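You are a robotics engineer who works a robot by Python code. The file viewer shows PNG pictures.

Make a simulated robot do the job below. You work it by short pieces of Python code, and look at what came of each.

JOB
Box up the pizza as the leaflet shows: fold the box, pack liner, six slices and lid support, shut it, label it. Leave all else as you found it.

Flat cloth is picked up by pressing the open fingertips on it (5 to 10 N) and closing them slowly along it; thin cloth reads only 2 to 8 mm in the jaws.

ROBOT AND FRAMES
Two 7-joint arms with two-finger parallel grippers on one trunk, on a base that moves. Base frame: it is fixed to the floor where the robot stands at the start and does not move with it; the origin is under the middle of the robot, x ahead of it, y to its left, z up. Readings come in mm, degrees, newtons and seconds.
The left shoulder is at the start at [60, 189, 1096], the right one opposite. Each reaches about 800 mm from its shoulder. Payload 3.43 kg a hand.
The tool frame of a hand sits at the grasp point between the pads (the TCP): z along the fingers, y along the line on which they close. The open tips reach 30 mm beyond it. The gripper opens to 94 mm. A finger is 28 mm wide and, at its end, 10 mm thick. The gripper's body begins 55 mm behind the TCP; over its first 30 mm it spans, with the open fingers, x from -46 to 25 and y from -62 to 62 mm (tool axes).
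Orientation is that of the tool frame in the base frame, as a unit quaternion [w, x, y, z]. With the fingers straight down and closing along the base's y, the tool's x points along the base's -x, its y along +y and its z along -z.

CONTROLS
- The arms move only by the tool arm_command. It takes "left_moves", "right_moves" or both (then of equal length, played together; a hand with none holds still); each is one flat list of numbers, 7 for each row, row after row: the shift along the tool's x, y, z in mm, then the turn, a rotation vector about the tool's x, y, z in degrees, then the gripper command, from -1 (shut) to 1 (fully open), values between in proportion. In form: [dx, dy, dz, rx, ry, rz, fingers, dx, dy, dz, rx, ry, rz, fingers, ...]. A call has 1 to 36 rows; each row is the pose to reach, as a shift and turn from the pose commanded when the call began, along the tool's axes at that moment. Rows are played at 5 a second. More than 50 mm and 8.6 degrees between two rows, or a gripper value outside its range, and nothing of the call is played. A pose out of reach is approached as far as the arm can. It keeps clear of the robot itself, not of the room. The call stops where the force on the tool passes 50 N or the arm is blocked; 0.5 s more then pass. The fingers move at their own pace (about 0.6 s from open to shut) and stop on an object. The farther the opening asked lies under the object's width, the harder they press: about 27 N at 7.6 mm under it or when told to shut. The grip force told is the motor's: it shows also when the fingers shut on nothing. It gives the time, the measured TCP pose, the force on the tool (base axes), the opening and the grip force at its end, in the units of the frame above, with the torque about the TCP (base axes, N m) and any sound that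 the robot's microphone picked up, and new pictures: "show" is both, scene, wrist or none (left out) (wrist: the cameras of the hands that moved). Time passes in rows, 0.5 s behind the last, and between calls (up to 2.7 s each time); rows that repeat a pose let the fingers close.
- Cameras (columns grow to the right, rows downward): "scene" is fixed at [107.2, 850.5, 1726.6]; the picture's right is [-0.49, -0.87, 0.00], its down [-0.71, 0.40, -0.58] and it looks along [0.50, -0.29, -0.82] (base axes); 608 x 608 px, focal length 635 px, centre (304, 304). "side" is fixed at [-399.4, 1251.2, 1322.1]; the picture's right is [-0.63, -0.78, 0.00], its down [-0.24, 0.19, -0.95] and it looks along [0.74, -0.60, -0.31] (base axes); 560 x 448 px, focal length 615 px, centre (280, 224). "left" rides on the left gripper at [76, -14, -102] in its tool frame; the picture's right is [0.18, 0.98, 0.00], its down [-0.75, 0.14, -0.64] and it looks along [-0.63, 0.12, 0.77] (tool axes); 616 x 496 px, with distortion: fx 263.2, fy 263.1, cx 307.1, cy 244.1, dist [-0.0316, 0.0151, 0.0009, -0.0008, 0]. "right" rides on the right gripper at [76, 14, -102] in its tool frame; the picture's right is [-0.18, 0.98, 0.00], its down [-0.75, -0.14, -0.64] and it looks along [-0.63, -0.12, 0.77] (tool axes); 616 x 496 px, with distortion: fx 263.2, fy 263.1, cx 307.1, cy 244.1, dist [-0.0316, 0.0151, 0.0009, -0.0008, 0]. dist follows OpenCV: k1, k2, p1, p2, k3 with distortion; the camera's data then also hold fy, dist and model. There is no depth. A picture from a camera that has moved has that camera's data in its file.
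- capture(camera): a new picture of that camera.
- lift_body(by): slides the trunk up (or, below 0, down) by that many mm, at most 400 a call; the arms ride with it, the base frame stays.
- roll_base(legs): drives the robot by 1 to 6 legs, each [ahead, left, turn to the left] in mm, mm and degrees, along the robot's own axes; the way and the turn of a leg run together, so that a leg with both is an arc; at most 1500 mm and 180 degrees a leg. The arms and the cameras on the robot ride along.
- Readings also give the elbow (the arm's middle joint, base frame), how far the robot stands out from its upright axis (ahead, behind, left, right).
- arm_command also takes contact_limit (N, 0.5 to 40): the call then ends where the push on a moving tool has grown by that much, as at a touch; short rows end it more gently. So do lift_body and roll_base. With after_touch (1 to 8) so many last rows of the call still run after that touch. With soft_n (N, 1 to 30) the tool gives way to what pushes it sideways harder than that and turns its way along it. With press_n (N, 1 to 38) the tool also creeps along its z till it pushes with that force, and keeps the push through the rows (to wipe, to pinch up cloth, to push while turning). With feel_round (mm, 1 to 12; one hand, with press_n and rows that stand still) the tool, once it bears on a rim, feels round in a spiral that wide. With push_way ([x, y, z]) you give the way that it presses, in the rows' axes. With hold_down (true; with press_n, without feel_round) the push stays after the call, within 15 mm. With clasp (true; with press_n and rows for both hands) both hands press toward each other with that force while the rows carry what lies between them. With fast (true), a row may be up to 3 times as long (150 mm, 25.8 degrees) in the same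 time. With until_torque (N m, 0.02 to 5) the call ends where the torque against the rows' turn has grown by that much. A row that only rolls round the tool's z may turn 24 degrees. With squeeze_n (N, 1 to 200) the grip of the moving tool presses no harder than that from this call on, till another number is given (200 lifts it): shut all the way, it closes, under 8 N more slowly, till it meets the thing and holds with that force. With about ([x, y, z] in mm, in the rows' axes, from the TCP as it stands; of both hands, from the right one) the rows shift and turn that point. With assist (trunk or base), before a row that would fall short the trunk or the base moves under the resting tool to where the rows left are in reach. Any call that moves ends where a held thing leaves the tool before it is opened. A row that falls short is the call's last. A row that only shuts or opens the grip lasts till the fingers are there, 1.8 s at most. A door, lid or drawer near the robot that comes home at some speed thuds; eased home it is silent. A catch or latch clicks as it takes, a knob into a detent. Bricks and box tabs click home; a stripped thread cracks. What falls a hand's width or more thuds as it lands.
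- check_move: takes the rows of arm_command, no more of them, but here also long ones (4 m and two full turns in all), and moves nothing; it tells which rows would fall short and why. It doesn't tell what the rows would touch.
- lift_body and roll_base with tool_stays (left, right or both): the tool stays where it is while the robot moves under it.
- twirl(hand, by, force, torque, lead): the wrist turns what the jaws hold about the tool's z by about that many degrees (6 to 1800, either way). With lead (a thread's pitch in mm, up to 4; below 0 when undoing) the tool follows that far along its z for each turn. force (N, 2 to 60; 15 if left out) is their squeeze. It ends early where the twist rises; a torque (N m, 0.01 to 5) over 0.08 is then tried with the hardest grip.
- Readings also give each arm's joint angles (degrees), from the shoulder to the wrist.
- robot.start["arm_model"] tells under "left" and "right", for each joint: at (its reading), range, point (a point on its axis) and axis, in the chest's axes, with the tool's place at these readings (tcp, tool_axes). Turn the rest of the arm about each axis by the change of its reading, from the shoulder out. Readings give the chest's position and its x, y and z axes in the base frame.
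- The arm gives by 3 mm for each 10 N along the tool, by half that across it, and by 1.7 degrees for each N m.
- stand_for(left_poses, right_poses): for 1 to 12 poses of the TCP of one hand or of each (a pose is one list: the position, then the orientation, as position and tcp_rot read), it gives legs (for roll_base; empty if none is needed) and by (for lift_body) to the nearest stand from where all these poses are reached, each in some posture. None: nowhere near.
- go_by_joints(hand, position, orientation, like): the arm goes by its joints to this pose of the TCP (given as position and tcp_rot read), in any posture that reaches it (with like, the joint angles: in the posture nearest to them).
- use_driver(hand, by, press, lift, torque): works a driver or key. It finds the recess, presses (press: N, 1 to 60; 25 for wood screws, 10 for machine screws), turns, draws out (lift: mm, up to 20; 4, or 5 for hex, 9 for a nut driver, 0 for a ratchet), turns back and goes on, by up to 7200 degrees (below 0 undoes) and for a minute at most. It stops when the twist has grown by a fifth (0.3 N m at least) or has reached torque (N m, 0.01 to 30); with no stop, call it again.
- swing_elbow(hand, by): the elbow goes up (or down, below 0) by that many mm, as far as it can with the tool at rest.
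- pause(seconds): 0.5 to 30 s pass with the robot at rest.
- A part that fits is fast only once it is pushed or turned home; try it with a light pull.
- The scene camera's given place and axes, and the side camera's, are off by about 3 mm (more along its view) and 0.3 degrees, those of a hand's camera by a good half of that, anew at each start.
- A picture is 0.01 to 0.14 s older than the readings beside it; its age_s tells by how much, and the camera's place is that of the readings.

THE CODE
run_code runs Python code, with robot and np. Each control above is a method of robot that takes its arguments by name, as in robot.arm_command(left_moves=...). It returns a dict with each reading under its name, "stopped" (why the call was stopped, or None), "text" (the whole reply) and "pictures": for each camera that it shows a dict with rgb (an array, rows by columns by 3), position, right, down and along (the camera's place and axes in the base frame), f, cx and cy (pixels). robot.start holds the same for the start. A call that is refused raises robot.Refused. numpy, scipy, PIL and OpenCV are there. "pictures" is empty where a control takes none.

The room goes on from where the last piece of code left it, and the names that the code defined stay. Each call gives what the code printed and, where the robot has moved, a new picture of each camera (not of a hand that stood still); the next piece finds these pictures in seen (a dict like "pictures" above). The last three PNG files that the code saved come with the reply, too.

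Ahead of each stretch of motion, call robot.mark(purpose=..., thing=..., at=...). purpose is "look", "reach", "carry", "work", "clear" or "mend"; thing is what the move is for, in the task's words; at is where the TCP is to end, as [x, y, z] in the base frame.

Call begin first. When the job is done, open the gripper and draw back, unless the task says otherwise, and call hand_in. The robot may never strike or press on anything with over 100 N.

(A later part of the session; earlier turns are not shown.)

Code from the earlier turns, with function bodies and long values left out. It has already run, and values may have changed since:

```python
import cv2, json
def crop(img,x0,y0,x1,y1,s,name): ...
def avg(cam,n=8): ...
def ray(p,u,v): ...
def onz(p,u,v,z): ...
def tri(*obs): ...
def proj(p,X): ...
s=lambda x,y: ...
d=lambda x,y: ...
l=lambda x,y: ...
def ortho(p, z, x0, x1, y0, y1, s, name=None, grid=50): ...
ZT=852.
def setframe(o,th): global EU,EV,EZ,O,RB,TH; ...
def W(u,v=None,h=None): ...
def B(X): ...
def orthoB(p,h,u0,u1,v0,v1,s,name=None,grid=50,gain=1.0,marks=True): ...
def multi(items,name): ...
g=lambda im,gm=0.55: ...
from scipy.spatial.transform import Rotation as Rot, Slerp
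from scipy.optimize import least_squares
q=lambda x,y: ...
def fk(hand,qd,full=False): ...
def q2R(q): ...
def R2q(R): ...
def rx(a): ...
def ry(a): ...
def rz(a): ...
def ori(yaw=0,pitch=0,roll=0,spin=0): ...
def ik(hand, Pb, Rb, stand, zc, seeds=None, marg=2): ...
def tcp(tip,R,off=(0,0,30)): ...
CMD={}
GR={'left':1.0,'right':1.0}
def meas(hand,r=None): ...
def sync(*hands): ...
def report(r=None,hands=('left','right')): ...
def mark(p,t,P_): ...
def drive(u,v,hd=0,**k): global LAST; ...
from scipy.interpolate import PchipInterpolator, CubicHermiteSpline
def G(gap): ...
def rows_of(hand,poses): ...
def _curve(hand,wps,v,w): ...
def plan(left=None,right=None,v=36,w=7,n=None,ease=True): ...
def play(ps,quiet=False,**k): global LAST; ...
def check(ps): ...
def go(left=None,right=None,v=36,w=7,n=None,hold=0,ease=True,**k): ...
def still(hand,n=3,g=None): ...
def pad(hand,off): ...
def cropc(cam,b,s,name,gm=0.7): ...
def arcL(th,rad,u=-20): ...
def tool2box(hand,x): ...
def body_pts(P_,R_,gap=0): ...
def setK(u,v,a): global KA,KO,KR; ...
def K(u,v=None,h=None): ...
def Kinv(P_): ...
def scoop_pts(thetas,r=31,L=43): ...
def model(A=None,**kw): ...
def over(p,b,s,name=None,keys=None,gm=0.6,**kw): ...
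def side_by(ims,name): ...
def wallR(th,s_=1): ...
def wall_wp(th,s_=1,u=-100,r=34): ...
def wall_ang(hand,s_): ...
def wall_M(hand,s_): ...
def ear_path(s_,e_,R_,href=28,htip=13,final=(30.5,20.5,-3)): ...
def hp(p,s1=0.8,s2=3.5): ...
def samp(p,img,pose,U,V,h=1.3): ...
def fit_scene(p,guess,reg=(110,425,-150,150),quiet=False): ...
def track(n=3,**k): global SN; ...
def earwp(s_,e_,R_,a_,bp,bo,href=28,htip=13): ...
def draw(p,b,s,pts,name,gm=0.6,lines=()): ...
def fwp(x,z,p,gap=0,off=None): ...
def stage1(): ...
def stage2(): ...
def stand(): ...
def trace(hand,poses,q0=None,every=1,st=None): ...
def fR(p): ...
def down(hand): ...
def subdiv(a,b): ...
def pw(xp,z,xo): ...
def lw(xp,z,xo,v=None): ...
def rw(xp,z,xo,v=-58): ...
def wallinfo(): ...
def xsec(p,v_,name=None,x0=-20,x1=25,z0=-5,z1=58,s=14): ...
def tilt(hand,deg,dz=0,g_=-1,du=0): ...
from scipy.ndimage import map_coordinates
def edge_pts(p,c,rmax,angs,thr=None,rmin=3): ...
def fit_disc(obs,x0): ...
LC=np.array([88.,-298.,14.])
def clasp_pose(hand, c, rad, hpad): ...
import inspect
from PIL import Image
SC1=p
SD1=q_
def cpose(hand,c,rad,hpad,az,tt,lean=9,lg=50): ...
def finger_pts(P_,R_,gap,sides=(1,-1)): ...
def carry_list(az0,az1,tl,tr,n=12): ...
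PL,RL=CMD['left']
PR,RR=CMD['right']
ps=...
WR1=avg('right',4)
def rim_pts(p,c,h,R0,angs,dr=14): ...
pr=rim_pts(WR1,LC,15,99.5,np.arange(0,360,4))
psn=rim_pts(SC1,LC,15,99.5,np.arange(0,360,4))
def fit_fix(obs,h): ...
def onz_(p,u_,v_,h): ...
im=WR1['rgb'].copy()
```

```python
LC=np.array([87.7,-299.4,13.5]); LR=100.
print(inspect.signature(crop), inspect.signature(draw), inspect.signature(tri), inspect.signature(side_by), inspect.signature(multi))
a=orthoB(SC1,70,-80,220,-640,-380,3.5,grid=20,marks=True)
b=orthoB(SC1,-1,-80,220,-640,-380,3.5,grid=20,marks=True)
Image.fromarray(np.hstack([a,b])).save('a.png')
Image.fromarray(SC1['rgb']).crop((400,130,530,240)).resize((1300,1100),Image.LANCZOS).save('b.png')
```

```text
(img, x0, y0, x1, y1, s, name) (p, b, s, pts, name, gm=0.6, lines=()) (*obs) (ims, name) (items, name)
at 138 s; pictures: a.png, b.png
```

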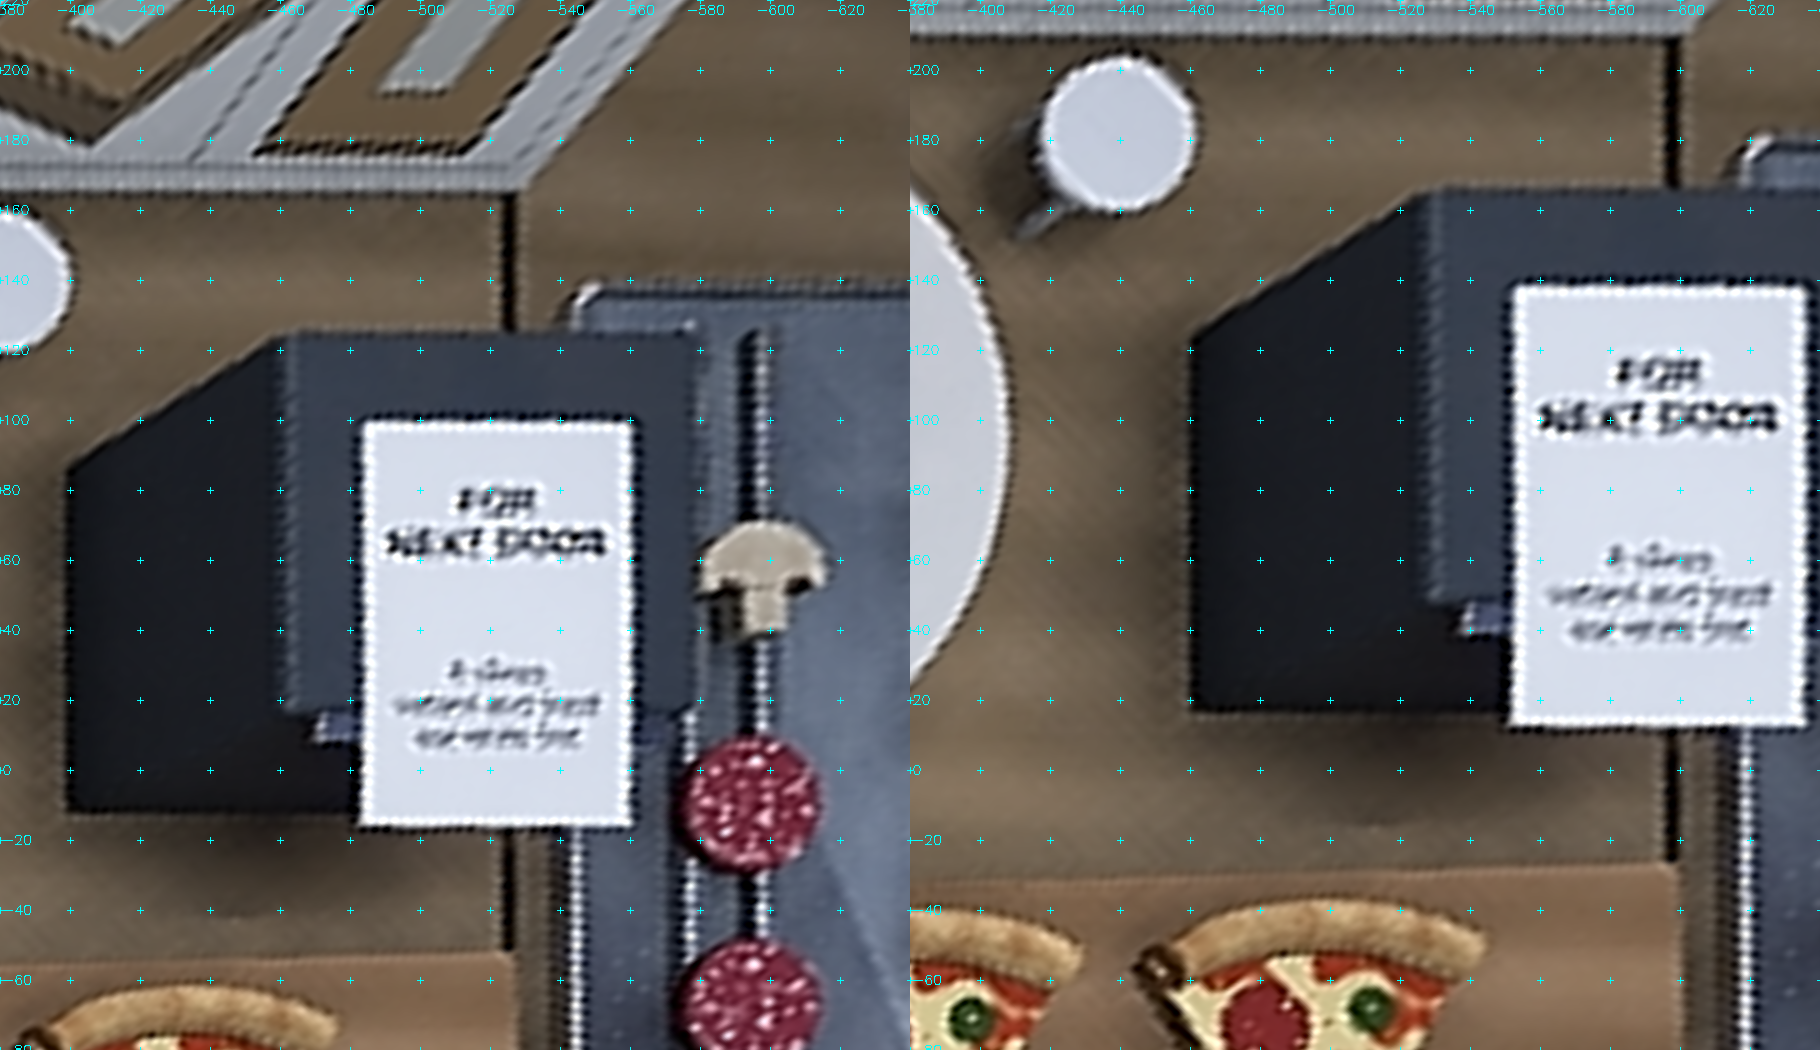

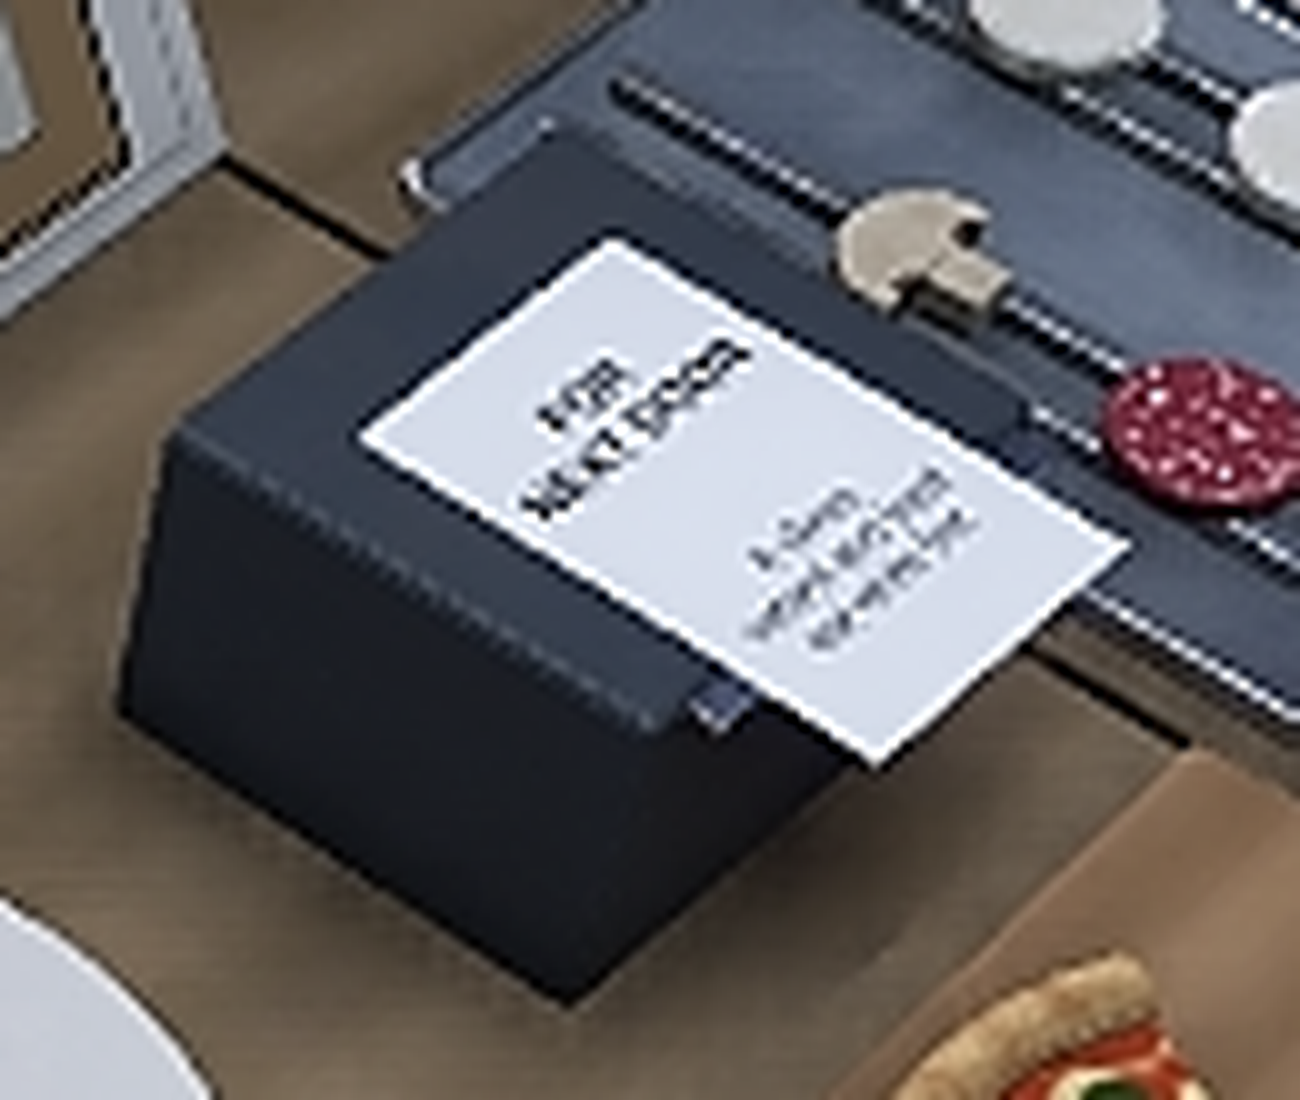

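```python
AZ0=5; TT=10; LEAN=12
def cp(h,c,rad,hp_,az): return cpose(h,c,rad,hp_,az,TT,LEAN,50)
wp={}
for h in('left','right'):
    P1,R1,g1=cp(h,LC,107,16,AZ0); P0_,R0_=CMD[h]
    Rm=Slerp([0,1],Rot.from_matrix([R0_,R1]))(0.85).as_matrix()
    Pm=P1+[-12,(8 if h=='left' else 6),42]
    wp[h]=[(Pm,Rm,g1,10.5),(P1,R1,g1,2.6)]
ps=plan(**wp); print(len(ps['left'])); print(check(ps))
dm=min(np.linalg.norm(body_pts(a[0],a[1])[:,None]-body_pts(b[0],b[1])[None],axis=2).min() for a,b in zip(ps['left'],ps['right'])); print('corner gap',dm)
print([round(float(np.linalg.norm((a[0]-70*a[1][:,2])-(b[0]-70*b[1][:,2])))) for a,b in zip(ps['left'],ps['right'])])
for h in ps: trace(h,ps[h],every=3)
```

```text
14
every row is in reach
corner gap 60.59037074758998
[183, 188, 193, 198, 201, 205, 207, 209, 210, 210, 209, 208, 207, 206]
0 0.0 [ -3.  24.  15.  96.  17.  47. -90.] dq 5
3 0.0 [ -8.  29.  15.  88.  19.  46. -64.] dq 8
6 0.0 [-11.  34.  15.  81.  19.  43. -39.] dq 9
9 0.0 [-13.  38.  15.  76.  17.  40. -13.] dq 9
12 0.0 [-15.  44.  15.  73.  14.  35.   8.] dq 6
0 0.0 [-18.  30.  13.  87.   1.  50. -73.] dq 12
3 0.0 [-10.  33.  15.  80.   6.  52. -63.] dq 4
6 0.0 [ -4.  37.  15.  74.  11.  52. -49.] dq 5
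9 0.0 [ -0.  40.  15.  71.  15.  49. -34.] dq 5
12 0.0 [  1.  45.  15.  71.  19.  43. -21.] dq 3
at 138 s; pictures: scene, side
```

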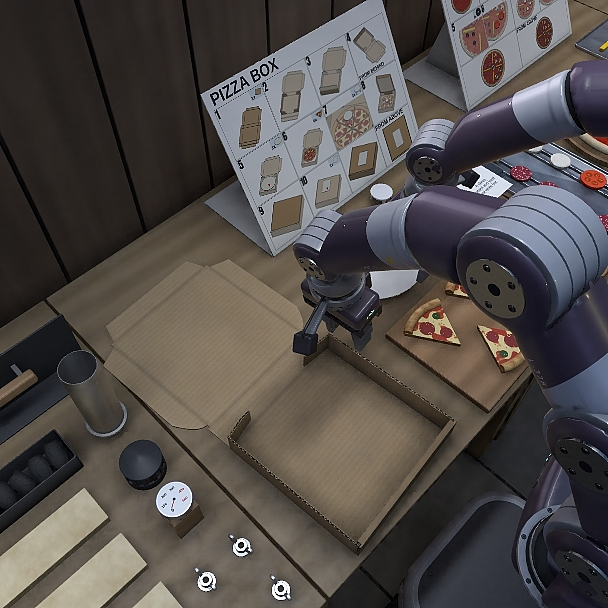

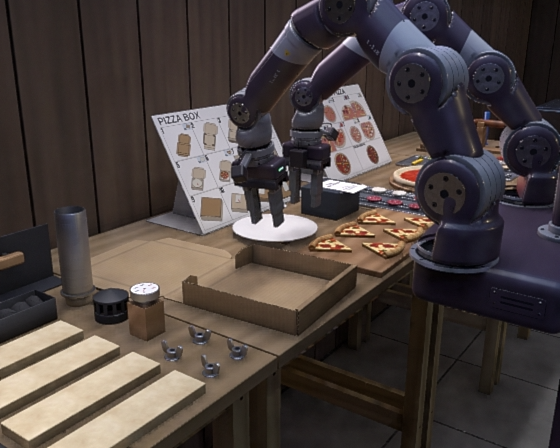

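```python
mark('reach','liner',ps['right'][-1][0])
r=play(ps,show='both')
for h in('left','right'):
    s_=1 if h=='left' else -1; P_,R_=meas(h); print(h,'pad pt',P_+R_@[6,s_*25,30],'inner tip',P_+R_@[14,-s_*25,30])
WR2=avg('right',3); WL2=avg('left',3)
for nm,p in(('right',WR2),('left',WL2)):
    pr=rim_pts(p,LC,13.5,100,np.arange(0,360,3),dr=10); print(nm,len(pr),[(h,fit_fix([(p,pr)],h)) for h in(12,13.5,15)])
```

```text
t 141.8 stopped: None ["left joints allow a turn about the tool's z of: [180.0, -160.0]", "right joints allow a turn about the tool's z of: [190.0, -150.0]", 'stops so far: 1, the hardest at 52 N']
  left tcp [  78.9 -211.6   52.7] tip [  84.5 -217.2   23.8] z [0.19, -0.19, -0.96] F [-0.6 -0.9 -0.1] T [0.01, 0.03, 0.0] gap 50.2 grip 0.0 | cmd-meas [ 1.7  0.8 -1.6] 0.3
  right tcp [  94.9 -387.4   51.5] tip [  99.7 -381.    22.6] z [0.16, 0.21, -0.96] F [ 0.6 -1.3  1.3] T [0.0, 0.0, -0.01] gap 49.7 grip 0.0 | cmd-meas [ 1.2 -0.6 -0.4] 0.4
left pad pt [  76.5 -193.5   17.6] inner tip [  72.9 -243.2   26.6]
right pad pt [  95.8 -405.6   16.5] inner tip [  83.8 -357.2   25.2]
right 47 [(12, (array([  90.7, -295.9,  102.5]), np.float64(0.09))), (13.5, (array([  89.6, -297.1,  101.3]), np.float64(0.09))), (15, (array([  88.6, -298.4,  100.1]), np.float64(0.09)))]
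left 45 [(12, (array([  91.4, -299.2,  101.9]), np.float64(0.14))), (13.5, (array([  90.2, -298.3,  100.7]), np.float64(0.14))), (15, (array([  89. , -297.3,   99.5]), np.float64(0.13)))]
at 142 s; pictures: scene, right, left, side
```

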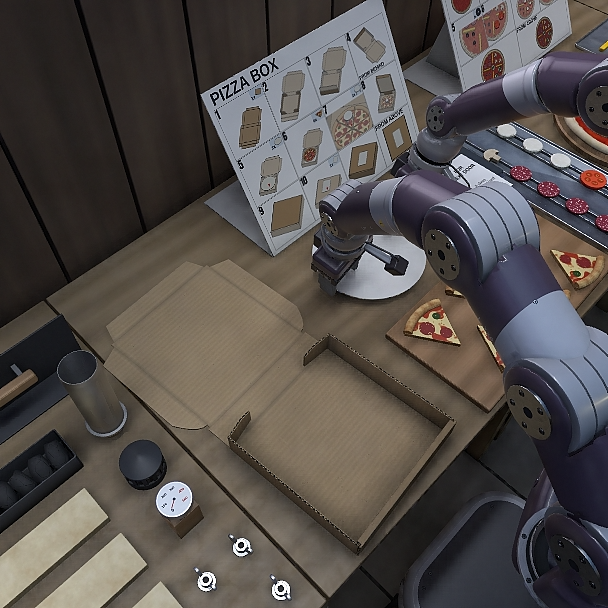

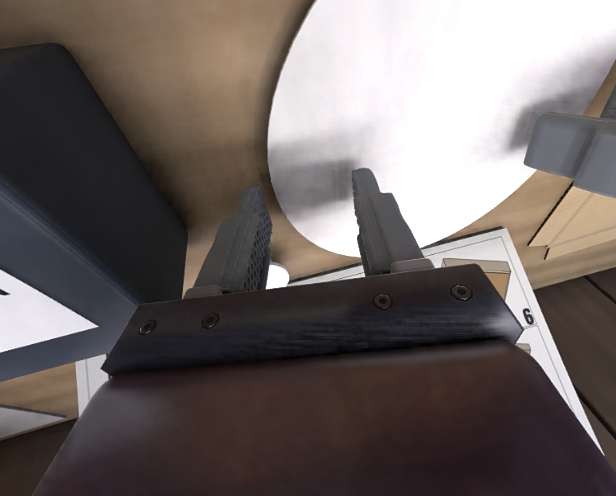

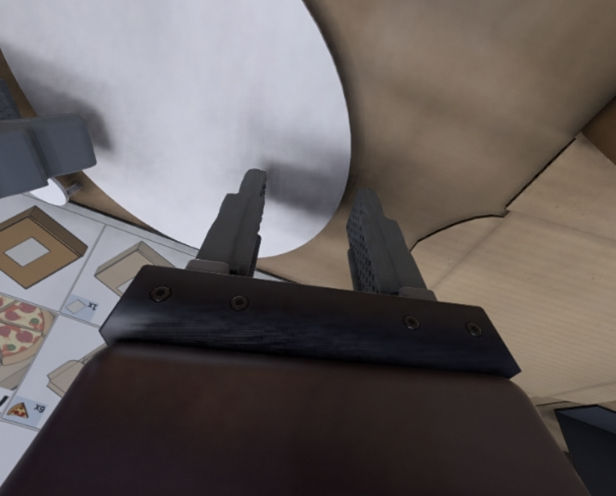

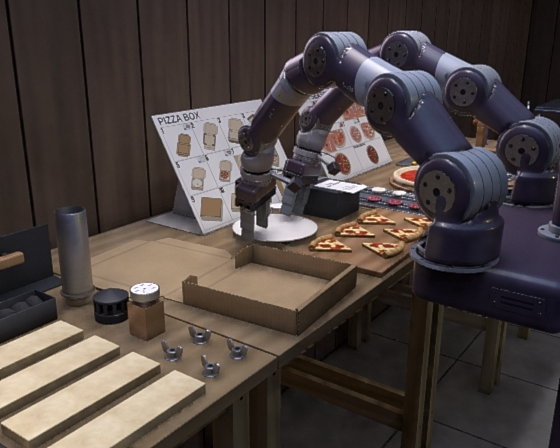

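```python
LC=np.array([88.5,-298.3,14.7])
wp={}
for h in('left','right'):
    P1,R1,g1=cp(h,LC,101.5,7.5,AZ0); err=CMD[h][0]-meas(h)[0]
    Pm=cp(h,LC,105,10,AZ0)[0]
    wp[h]=[(Pm+err,R1,g1,1),(P1+err,R1,g1,1)]
mark('reach','liner',wp['right'][-1][0])
r=go(**wp,n=2)
for h in('left','right'):
    s_=1 if h=='left' else -1; P_,R_=meas(h); print(h,'pad pt',P_+R_@[6,s_*25,30],'inner tip',P_+R_@[14,-s_*25,30])
ok=all(np.linalg.norm(r[h+'_contact_force'])<4 for h in('left','right'))
if ok:
    mark('carry','liner',CMD['right'][0]+[0,0,30])
    ps={h:[(CMD[h][0]+[0,0,z_],CMD[h][1],GR[h]) for z_ in(0,0,0,0,0,3,12,24,32)] for h in('left','right')}
    r=play(ps,clasp=True,press_n=6,show='both'); print(r['text'])
    for h in('left','right'):
        s_=1 if h=='left' else -1; P_,R_=meas(h); print(h,'pad pt',P_+R_@[6,s_*25,30])
```

```text
t 142.7 stopped: None ["left joints allow a turn about the tool's z of: [180.0, -160.0]", "right joints allow a turn about the tool's z of: [190.0, -150.0]", 'stops so far: 1, the hardest at 52 N']
  left tcp [  82.8 -214.2   42.1] tip [  88.5 -219.8   13.2] z [0.19, -0.19, -0.96] F [-0.6 -0.2  0.4] T [0.02, -0.03, -0.02] gap 50.2 grip 0.1 | cmd-meas [ 0.8 -0.2 -1.1] 0.3
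  right tcp [  95.1 -382.6   42.1] tip [  99.8 -376.2   13.2] z [0.16, 0.21, -0.96] F [ 0.3 -0.1 -0.6] T [-0.02, 0.01, -0.04] gap 49.7 grip 0.0 | cmd-meas [2.6 0.7 0.1] 0.4
left pad pt [  80.5 -196.1    7. ] inner tip [  76.9 -245.9   16. ]
right pad pt [  96.  -400.9    7.1] inner tip [  84.  -352.5   15.8]
t 145.0 stopped: None ["left joints allow a turn about the tool's z of: [180.0, -160.0]", "right joints allow a turn about the tool's z of: [190.0, -150.0]", 'stops so far: 1, the hardest at 52 N']
  left tcp [  83.2 -219.    73.9] tip [  88.9 -224.5   45. ] z [0.19, -0.18, -0.96] F [ 0.6  6.2 -0.4] T [0.18, -0.03, 0.04] gap 51.0 grip 3.0 | cmd-meas [-0.1 -0.9 -0. ] 0.0
  right tcp [  97.3 -376.8   75.2] tip [ 102.1 -370.5   46.3] z [0.16, 0.21, -0.96] F [ 0.1 -5.9  0. ] T [-0.18, -0.05, 0.05] gap 50.8 grip 3.8 | cmd-meas [ 0.   0.9 -0.2] 0.0
t: 145.0
left_position: [651.5, 467.4, 925.9]
left_tcp_rot: [0.104, -0.184, 0.974, -0.084]
left_contact_force: [-1.1, 6.1, -0.4]
left_wrist_torque: [0.18, 0.02, 0.04]
left_finger_gap: 51.0
left_grasp_force: 3.0
left_joint angles: [-16.4, 46.3, 8.4, 75.1, 11.4, 36.9, 14.0]
left_elbow: [371.0, 497.1, 1272.7]
right_position: [707.1, 319.0, 927.2]
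right_tcp_rot: [0.069, -0.168, 0.977, 0.113]
right_contact_force: [1.7, -5.6, 0.0]
right_wrist_torque: [-0.16, -0.1, 0.05]
right_finger_gap: 50.8
right_grasp_force: 3.8
right_joint angles: [-0.1, 49.2, 1.9, 79.2, 18.2, 41.6, -16.8]
right_elbow: [464.6, 205.5, 1276.5]
left joints allow a turn about the tool's z of: [180.0, -160.0]
right joints allow a turn about the tool's z of: [190.0, -150.0]
trunk travel left (down, up): [-671.0, 319.0]
robot x, y, heading: [97.7, 301.1, 15.5]
stands out: [627.0, 253.0, 270.0, 267.0]
chest position: [101.8, 303.1, 1098.8]
chest axes: [[0.9641, 0.2655, -0.0024], [-0.2655, 0.9641, 0.0004], [0.0025, 0.0003, 1.0]]
stops so far: 1, the hardest at 52 N
left pad pt [  81.  -200.8   38.9]
right pad pt [  98.4 -395.3   40.3]
at 145 s; pictures: scene, right, left, side
```

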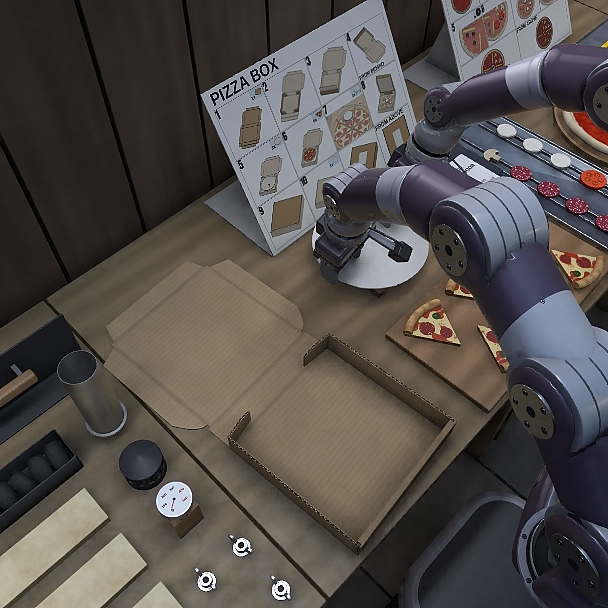

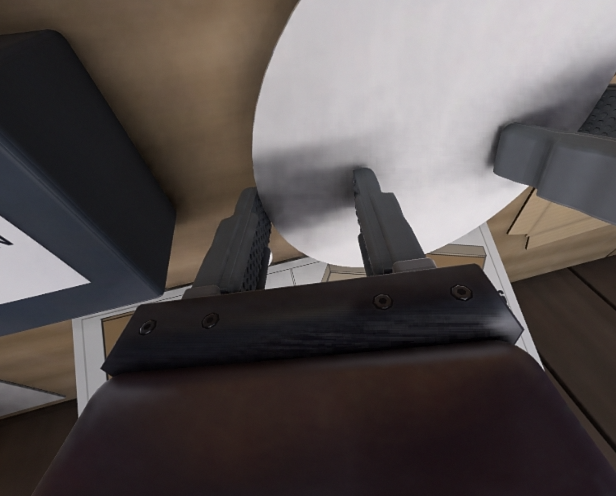

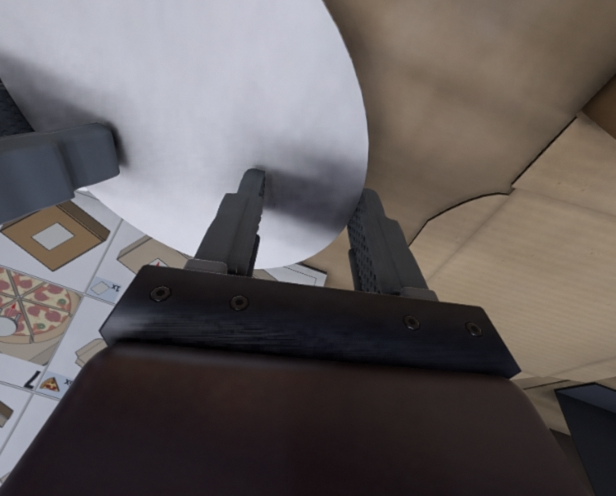

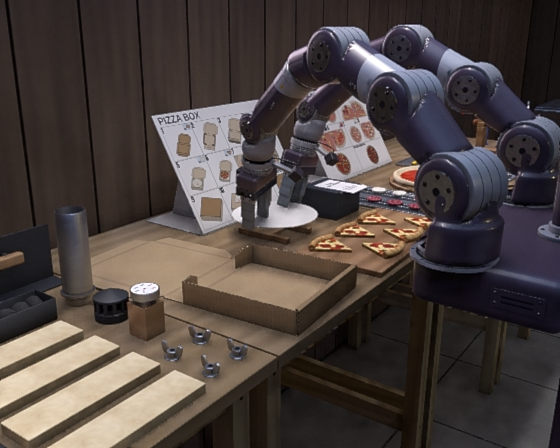

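```python
WR3=avg('right',3); WL3=avg('left',3)
c0=(meas('left')[0]+meas('left')[1]@[6,25,30]+meas('right')[0]+meas('right')[1]@[6,-25,30])/2
print('mid',c0)
obs=[(p,rim_pts(p,c0,47,100,np.arange(0,360,3),dr=12)) for p in(WR3,WL3)]
def fit_tilt(obs,x0,R0=100):
    def f(x):
        n=np.array([x[3],x[4],1.]); n/=np.linalg.norm(n); res=[]
        for p,pts in obs:
            for u_,v_ in pts:
                o,d_=ray(p,u_,v_); o=B(o); d_=RB.T@d_; X=o+d_*((x[:3]-o)@n)/(d_@n); res.append(np.linalg.norm(X-x[:3])-R0)
        return res
    r_=least_squares(f,list(x0)+[0,0],loss='soft_l1',f_scale=.5); return r_.x[:3].round(1),np.degrees(r_.x[3:]).round(1),np.median(np.abs(r_.fun)).round(2)
print([len(o[1]) for o in obs],fit_tilt(obs,[c0[0],c0[1],47]))
TC=K(2,0,0)
def rigid(cs,azs):
    return {h:[(c+rz(a)@(CMD[h][0]-c0),rz(a)@CMD[h][1],GR[h]) for c,a in zip(cs,azs)] for h in('left','right')}
e_=np.array([TC[0],TC[1],0]); s0_=np.array([c0[0],c0[1],0])
kt=[0,2.2,7,12,14.2,17]; kp=[c0,s0_*.94+e_*.06+[0,0,66],s0_*.5+e_*.5+[0,0,76],s0_*.04+e_*.96+[0,0,70],e_+[0,0,48],e_+[0,0,7]]
tt_=np.r_[np.arange(1,17),16.7,17]; cs=PchipInterpolator(kt,np.array(kp))(tt_); azs=PchipInterpolator([0,2,12,13.5,17],[0,-3,-42,-44,-44])(tt_)
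ps=rigid(cs,azs); print(np.round(np.c_[cs,azs]))
print(check(ps))
for h in ps:
    Fk=np.array([Kinv(x) for x in finger_pts(ps[h][-1][0],ps[h][-1][1],51)]); Fk=Fk[Fk[:,2]<46]; print(h,Fk.min(0),Fk.max(0))
    print(max(np.linalg.norm(a[0]-b[0]) for a,b in zip(ps[h],ps[h][1:])))
```

```text
mid [  89.7 -298.    39.6]
[44, 42] (array([  88.7, -296.6,   45.9]), array([-0.9, -0.3]), np.float64(0.48))
[[  86. -293.   55.   -1.]
 [  79. -283.   65.   -3.]
 [  69. -268.   69.   -6.]
 [  52. -244.   72.   -9.]
 [  31. -214.   74.  -13.]
 [  10. -183.   76.  -18.]
 [ -10. -154.   76.  -23.]
 [ -31. -125.   76.  -28.]
 [ -53.  -93.   75.  -32.]
 [ -75.  -62.   74.  -36.]
 [ -92.  -37.   72.  -40.]
 [-102.  -22.   70.  -42.]
 [-107.  -15.   63.  -44.]
 [-110.  -11.   50.  -44.]
 [-110.  -11.   38.  -44.]
 [-110.  -11.   23.  -44.]
 [-110.  -11.   12.  -44.]
 [-110.  -11.    7.  -44.]]
every row is in reach
left [18.7 14.   2.8] [94.6 97.6 46. ]
34.09344013870828
right [-92.5 -95.5   4.1] [-10.2 -18.3  45.6]
44.89786062675981
at 145 s; pictures: scene, side
```

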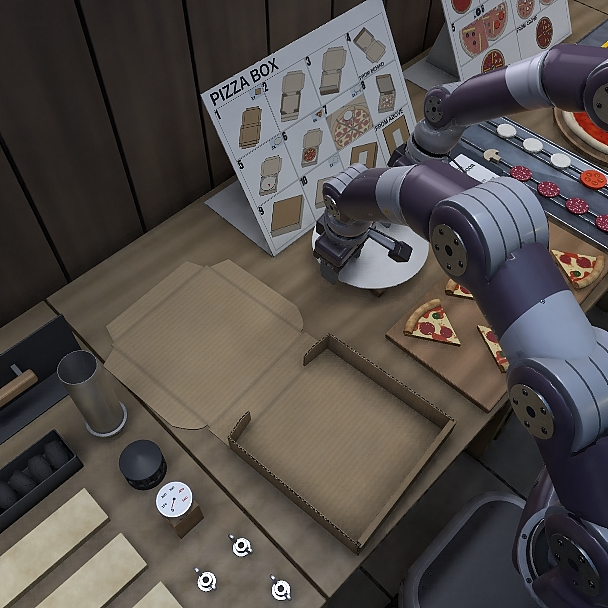

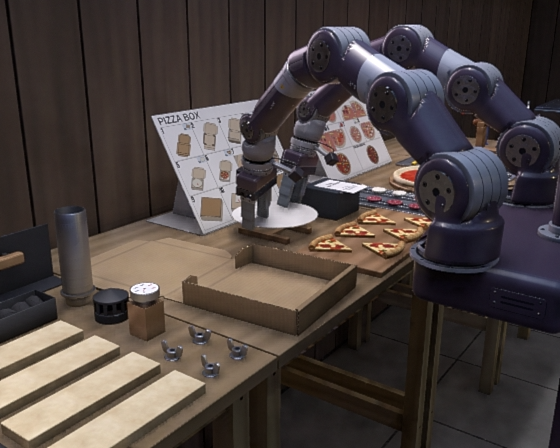

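```python
mark('carry','liner',ps['right'][-1][0])
r=play({h:ps[h][:14] for h in ps},clasp=True,press_n=6,show='both')
c0=(meas('left')[0]+meas('left')[1]@[6,25,30]+meas('right')[0]+meas('right')[1]@[6,-25,30])/2
print('mid',c0,'in blank',Kinv(c0))
WR4=avg('right',3); WL4=avg('left',3)
obs=[(p,rim_pts(p,c0,c0[2]+6.3,100,np.arange(0,360,3),dr=12)) for p in(WR4,WL4)]
print([len(o[1]) for o in obs],fit_tilt(obs,[c0[0],c0[1],c0[2]+6.3]))
```

```text
t 148.3 stopped: None ["left joints allow a turn about the tool's z of: [90.0, -250.0]", "right joints allow a turn about the tool's z of: [60.0, -280.0]", 'stops so far: 1, the hardest at 52 N']
  left tcp [-67.   44.   82.9] tip [-66.6  35.7  54.1] z [0.01, -0.28, -0.96] F [-0.5  0.2 -0.2] T [0.02, -0.01, -0.02] gap 49.8 grip 0.1 | cmd-meas [0. 0. 0.] 0.0
  right tcp [-153.7  -65.1   88.2] tip [-146.   -63.8   59.2] z [0.26, 0.05, -0.97] F [-0.7  0.2 -0.4] T [0.0, 0.01, 0.01] gap 49.9 grip 0.1 | cmd-meas [0. 0. 0.] 0.0
mid [-110.9  -10.4   50.5] in blank [ 1.4  0.3 50.5]
[2, 0] (array([-110.9,  -10.4,   56.8]), array([ 2. , -2.3]), np.float64(0.0))
at 148 s; pictures: scene, right, left, side
```

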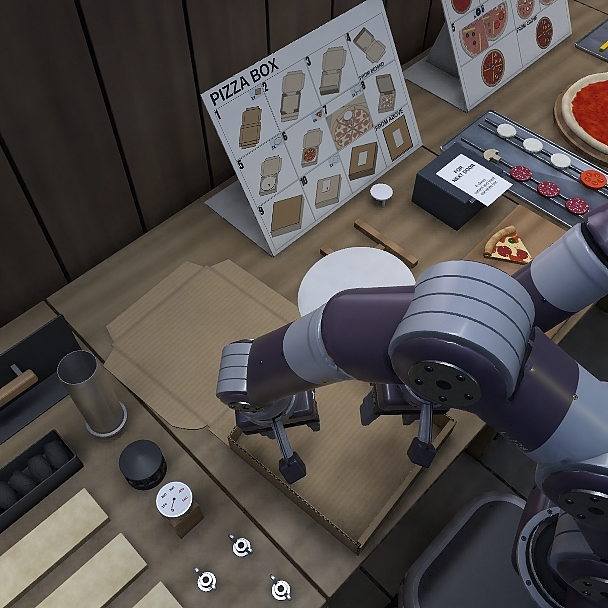

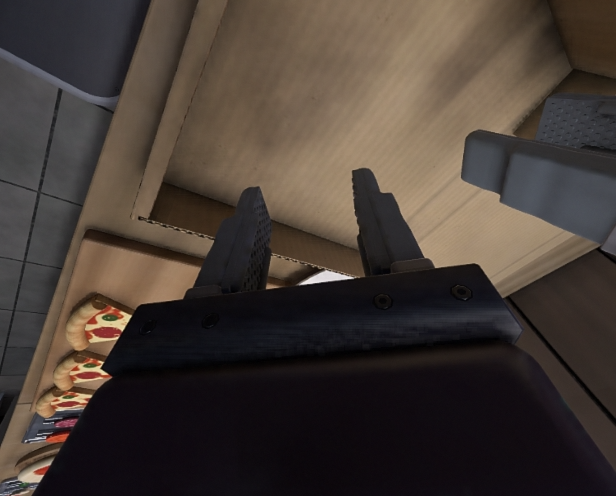

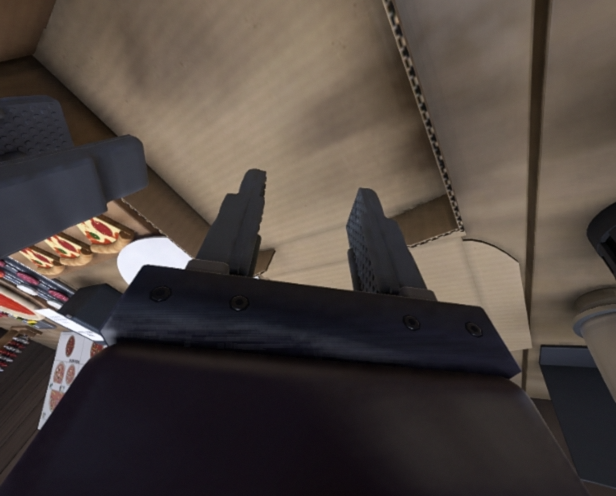

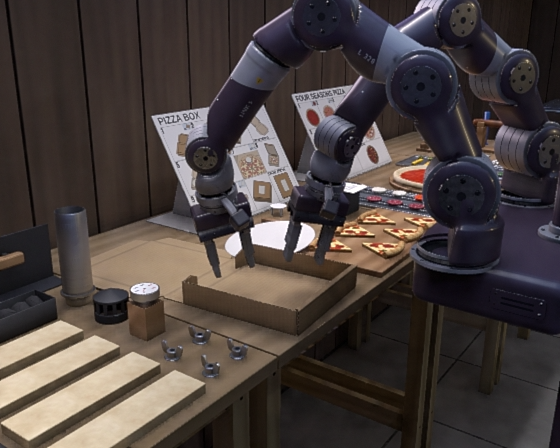

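```python
print(r['text'])
SC2=avg('scene',8); SD2=avg('side',8)
a=Image.fromarray(SC2['rgb']).crop((270,170,470,340)).resize((1200,1020),Image.LANCZOS); a.save('a.png')
b=Image.fromarray(SD2['rgb']).crop((200,190,380,290)).resize((1440,800),Image.LANCZOS); b.save('b.png')
c_=Image.fromarray(WL4['rgb']).crop((20,180,220,340)).resize((1200,960),Image.LANCZOS); c_.save('c.png')
```

```text
t: 148.3
left_position: [436.8, 681.0, 934.9]
left_tcp_rot: [0.068, 0.193, 0.971, -0.122]
left_contact_force: [-0.5, 0.1, -0.2]
left_wrist_torque: [0.02, -0.01, -0.02]
left_finger_gap: 49.8
left_grasp_force: 0.1
left_joint angles: [21.3, 24.0, 21.0, 98.7, 22.1, 43.6, -76.2]
left_elbow: [272.1, 618.1, 1331.6]
right_position: [382.2, 552.7, 940.2]
right_tcp_rot: [0.104, 0.209, 0.969, 0.08]
right_contact_force: [-0.7, 0.0, -0.4]
right_wrist_torque: [0.0, 0.01, 0.01]
right_finger_gap: 49.9
right_grasp_force: 0.1
right_joint angles: [-56.9, 31.7, 10.4, 99.1, -22.3, 30.1, 115.2]
right_elbow: [275.6, 342.9, 1328.2]
left joints allow a turn about the tool's z of: [90.0, -250.0]
right joints allow a turn about the tool's z of: [60.0, -280.0]
trunk travel left (down, up): [-671.0, 319.0]
robot x, y, heading: [97.7, 301.1, 15.5]
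stands out: [479.0, 253.0, 390.0, 278.0]
chest position: [99.7, 305.4, 1097.9]
chest axes: [[0.9641, 0.2655, -0.0014], [-0.2656, 0.9641, -0.0015], [0.0009, 0.0018, 1.0]]
stops so far: 1, the hardest at 52 N
at 148 s; pictures: a.png, b.png, c.png
```

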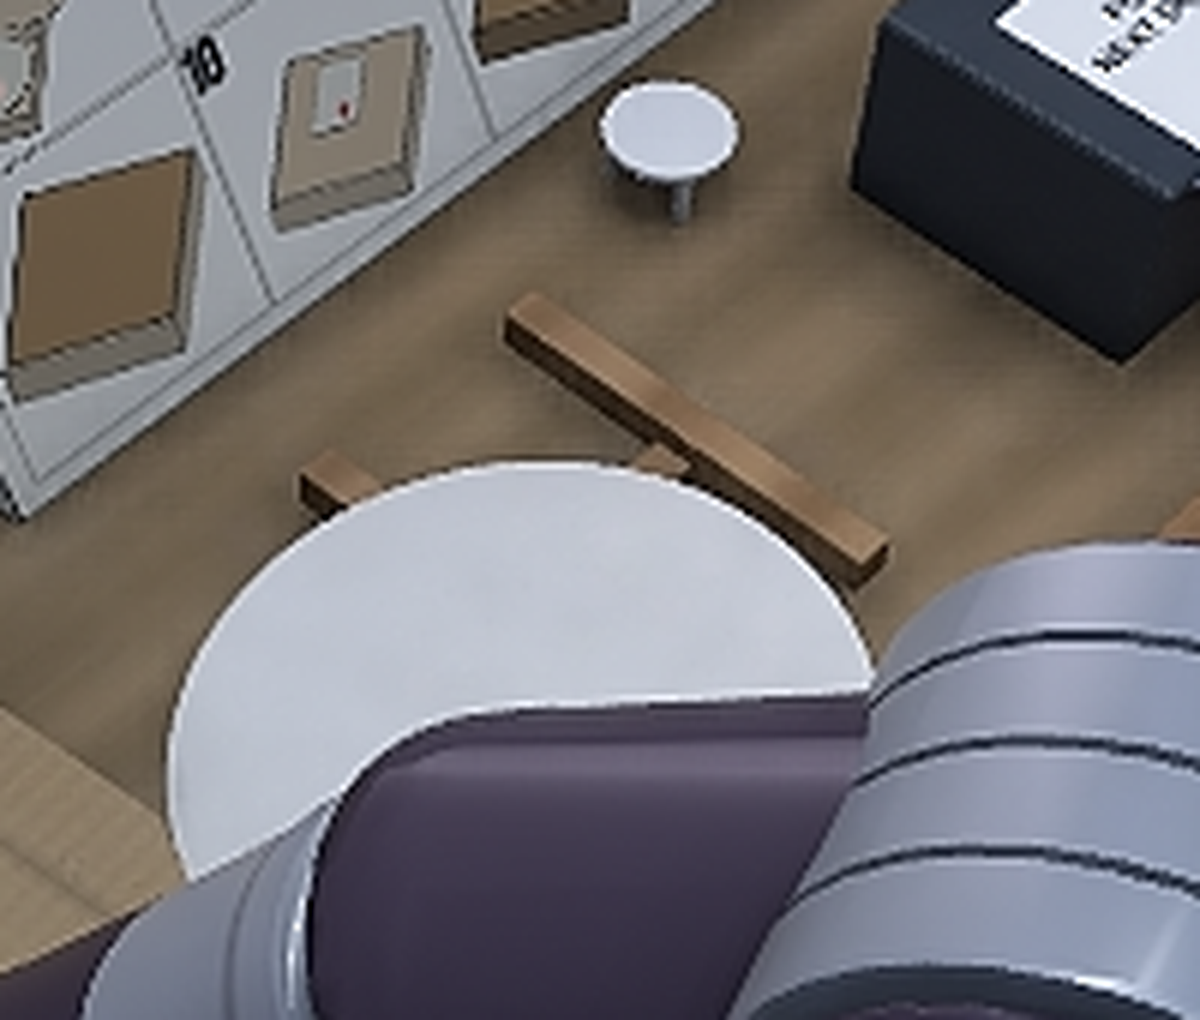

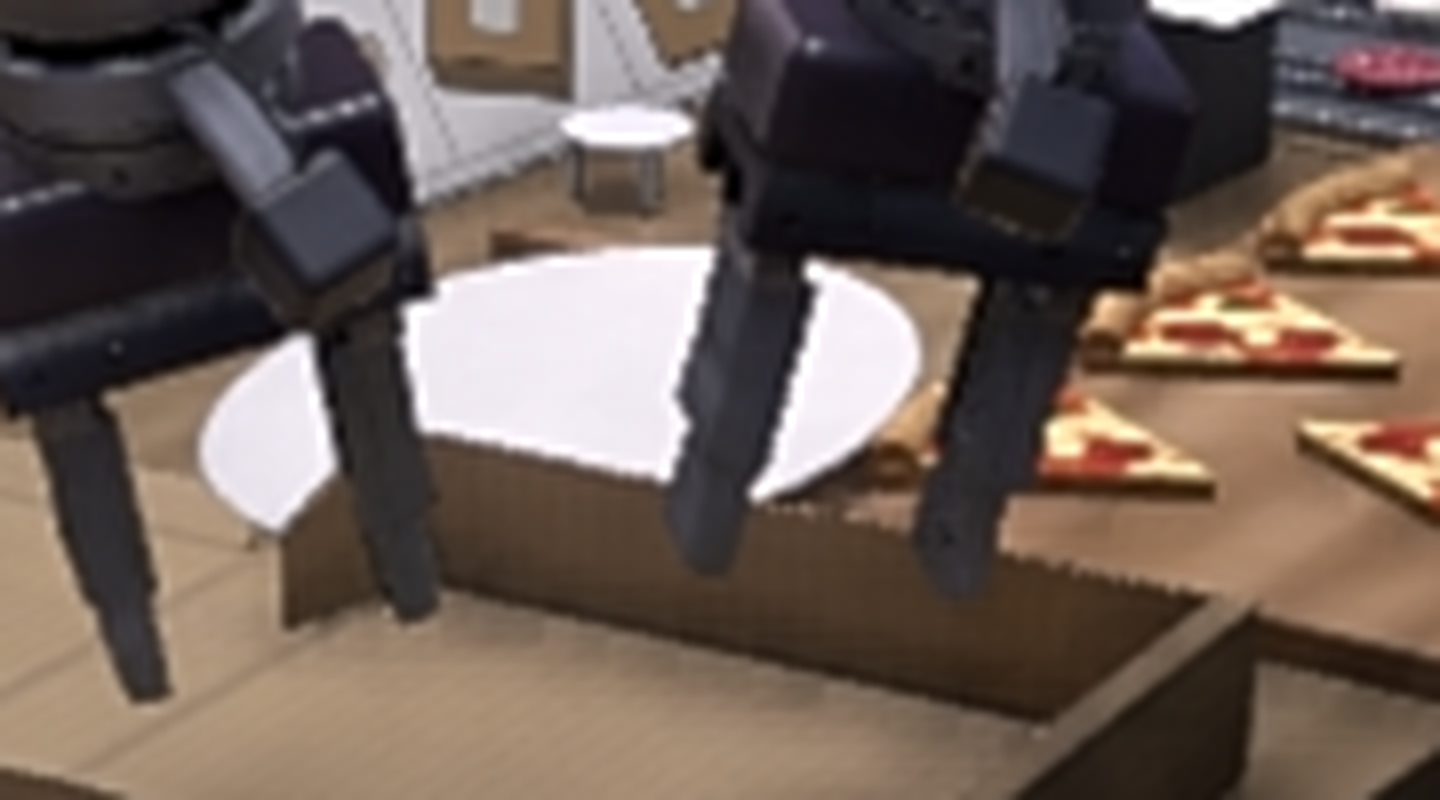

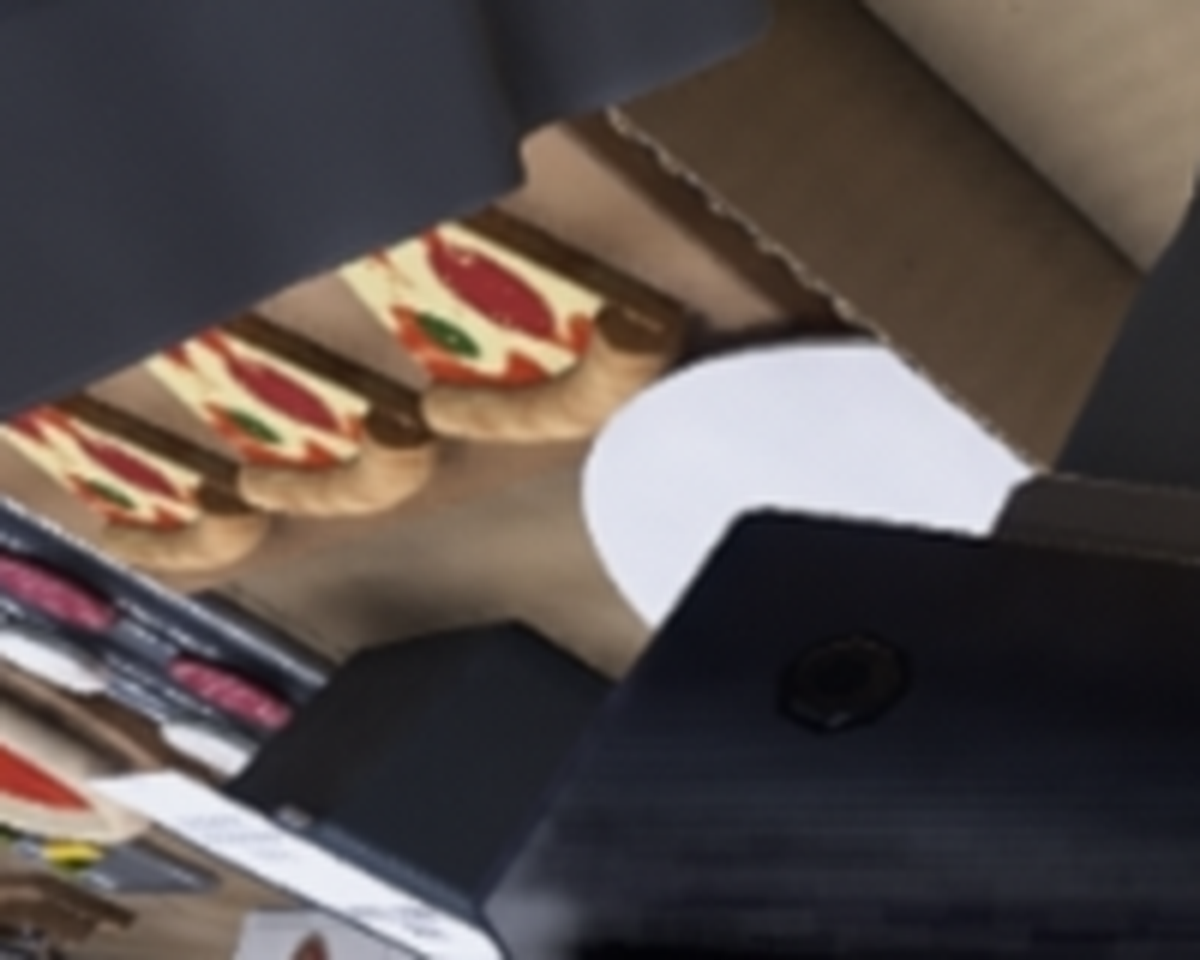

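```python
def white_contour(p,seed,thr):
    a=p['rgb'].astype(np.float32).min(2); S=6
    A=cv2.resize(a,None,fx=S,fy=S,interpolation=cv2.INTER_CUBIC); m=(A>thr).astype(np.uint8)
    n,lab=cv2.connectedComponents(m); out=[]
    for sd in seed:
        mm=(lab==lab[int(sd[1]*S),int(sd[0]*S)]).astype(np.uint8)
        cs,_=cv2.findContours(mm,cv2.RETR_EXTERNAL,cv2.CHAIN_APPROX_NONE); c=max(cs,key=len)[:,0,:]; out.append((c[::10]+.5)/S)
    return np.vstack(out)
cS=white_contour(SC2,[(350,270)],140); cD=white_contour(SD2,[(268,235),(233,244),(308,235)],175)
# keep true rim points only
cS=cS[~((cS[:,1]>283.5)&(cS[:,0]>302)&(cS[:,0]<414.5))&(cS[:,1]<314)]
keep=((cD[:,1]<227)&(cD[:,0]>256)&(cD[:,0]<286))|(cD[:,0]>304)|((cD[:,0]<234))
cD=cD[keep]
def fit_tilt2(obs,x0,R0=100):
    def f(x):
        n=np.array([x[3],x[4],1.]); n/=np.linalg.norm(n); e1=np.cross([0,1,0],n); e1/=np.linalg.norm(e1); e2=np.cross(n,e1)
        t=np.linspace(0,2*np.pi,720); C=x[:3]+R0*(np.cos(t)[:,None]*e1+np.sin(t)[:,None]*e2); res=[]
        for p,pts,off in obs:
            uv=proj(p,np.array([W(c-off) for c in C])); 
            for q_ in pts:
                i=np.argmin(((uv-q_)**2).sum(1)); tg=uv[(i+1)%719]-uv[i-1]; tg/=np.linalg.norm(tg); dd=q_-uv[i]; res.append(tg[0]*dd[1]-tg[1]*dd[0])
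        return res
    r_=least_squares(f,x0,loss='soft_l1',f_scale=.5,x_scale=[1,1,1,.01,.01],diff_step=None); return r_.x,np.median(np.abs(r_.fun)).round(2)
OS=np.array([.5,-3.3,0])
x1,e1=fit_tilt2([(SC2,cS,OS)],[50,-230,15,0,0.1]); print('scene',x1[:3],np.degrees(x1[3:]),e1)
# side-camera offset from the liner at rest on its stand
SDo=white_contour(SD1,[(250,228)],175); SDo=SDo[SDo[:,0]<262]
x2,e2=fit_tilt2([(SC2,cS,OS),(SD2,cD,np.array([0,0,0.]))],x1); print('both',x2[:3],np.degrees(x2[3:]),e2)
a=orthoB(SC2,11,-80,220,-440,-80,3.5,'a.png',grid=20)
im=cv2.resize(SD2['rgb'][200:280,210:330],None,fx=10,fy=10,interpolation=cv2.INTER_CUBIC)
for u_,v_ in cD: cv2.circle(im,(int((u_-210)*10),int((v_-200)*10)),2,(255,0,0),-1)
Image.fromarray(im).save('b.png')
```

```text
scene [  42.5 -215.9   16. ] [4.4 8. ] 0.1
both [  41.5 -213.    19.2] [5.2 8.8] 0.23
at 148 s; pictures: a.png, b.png
```

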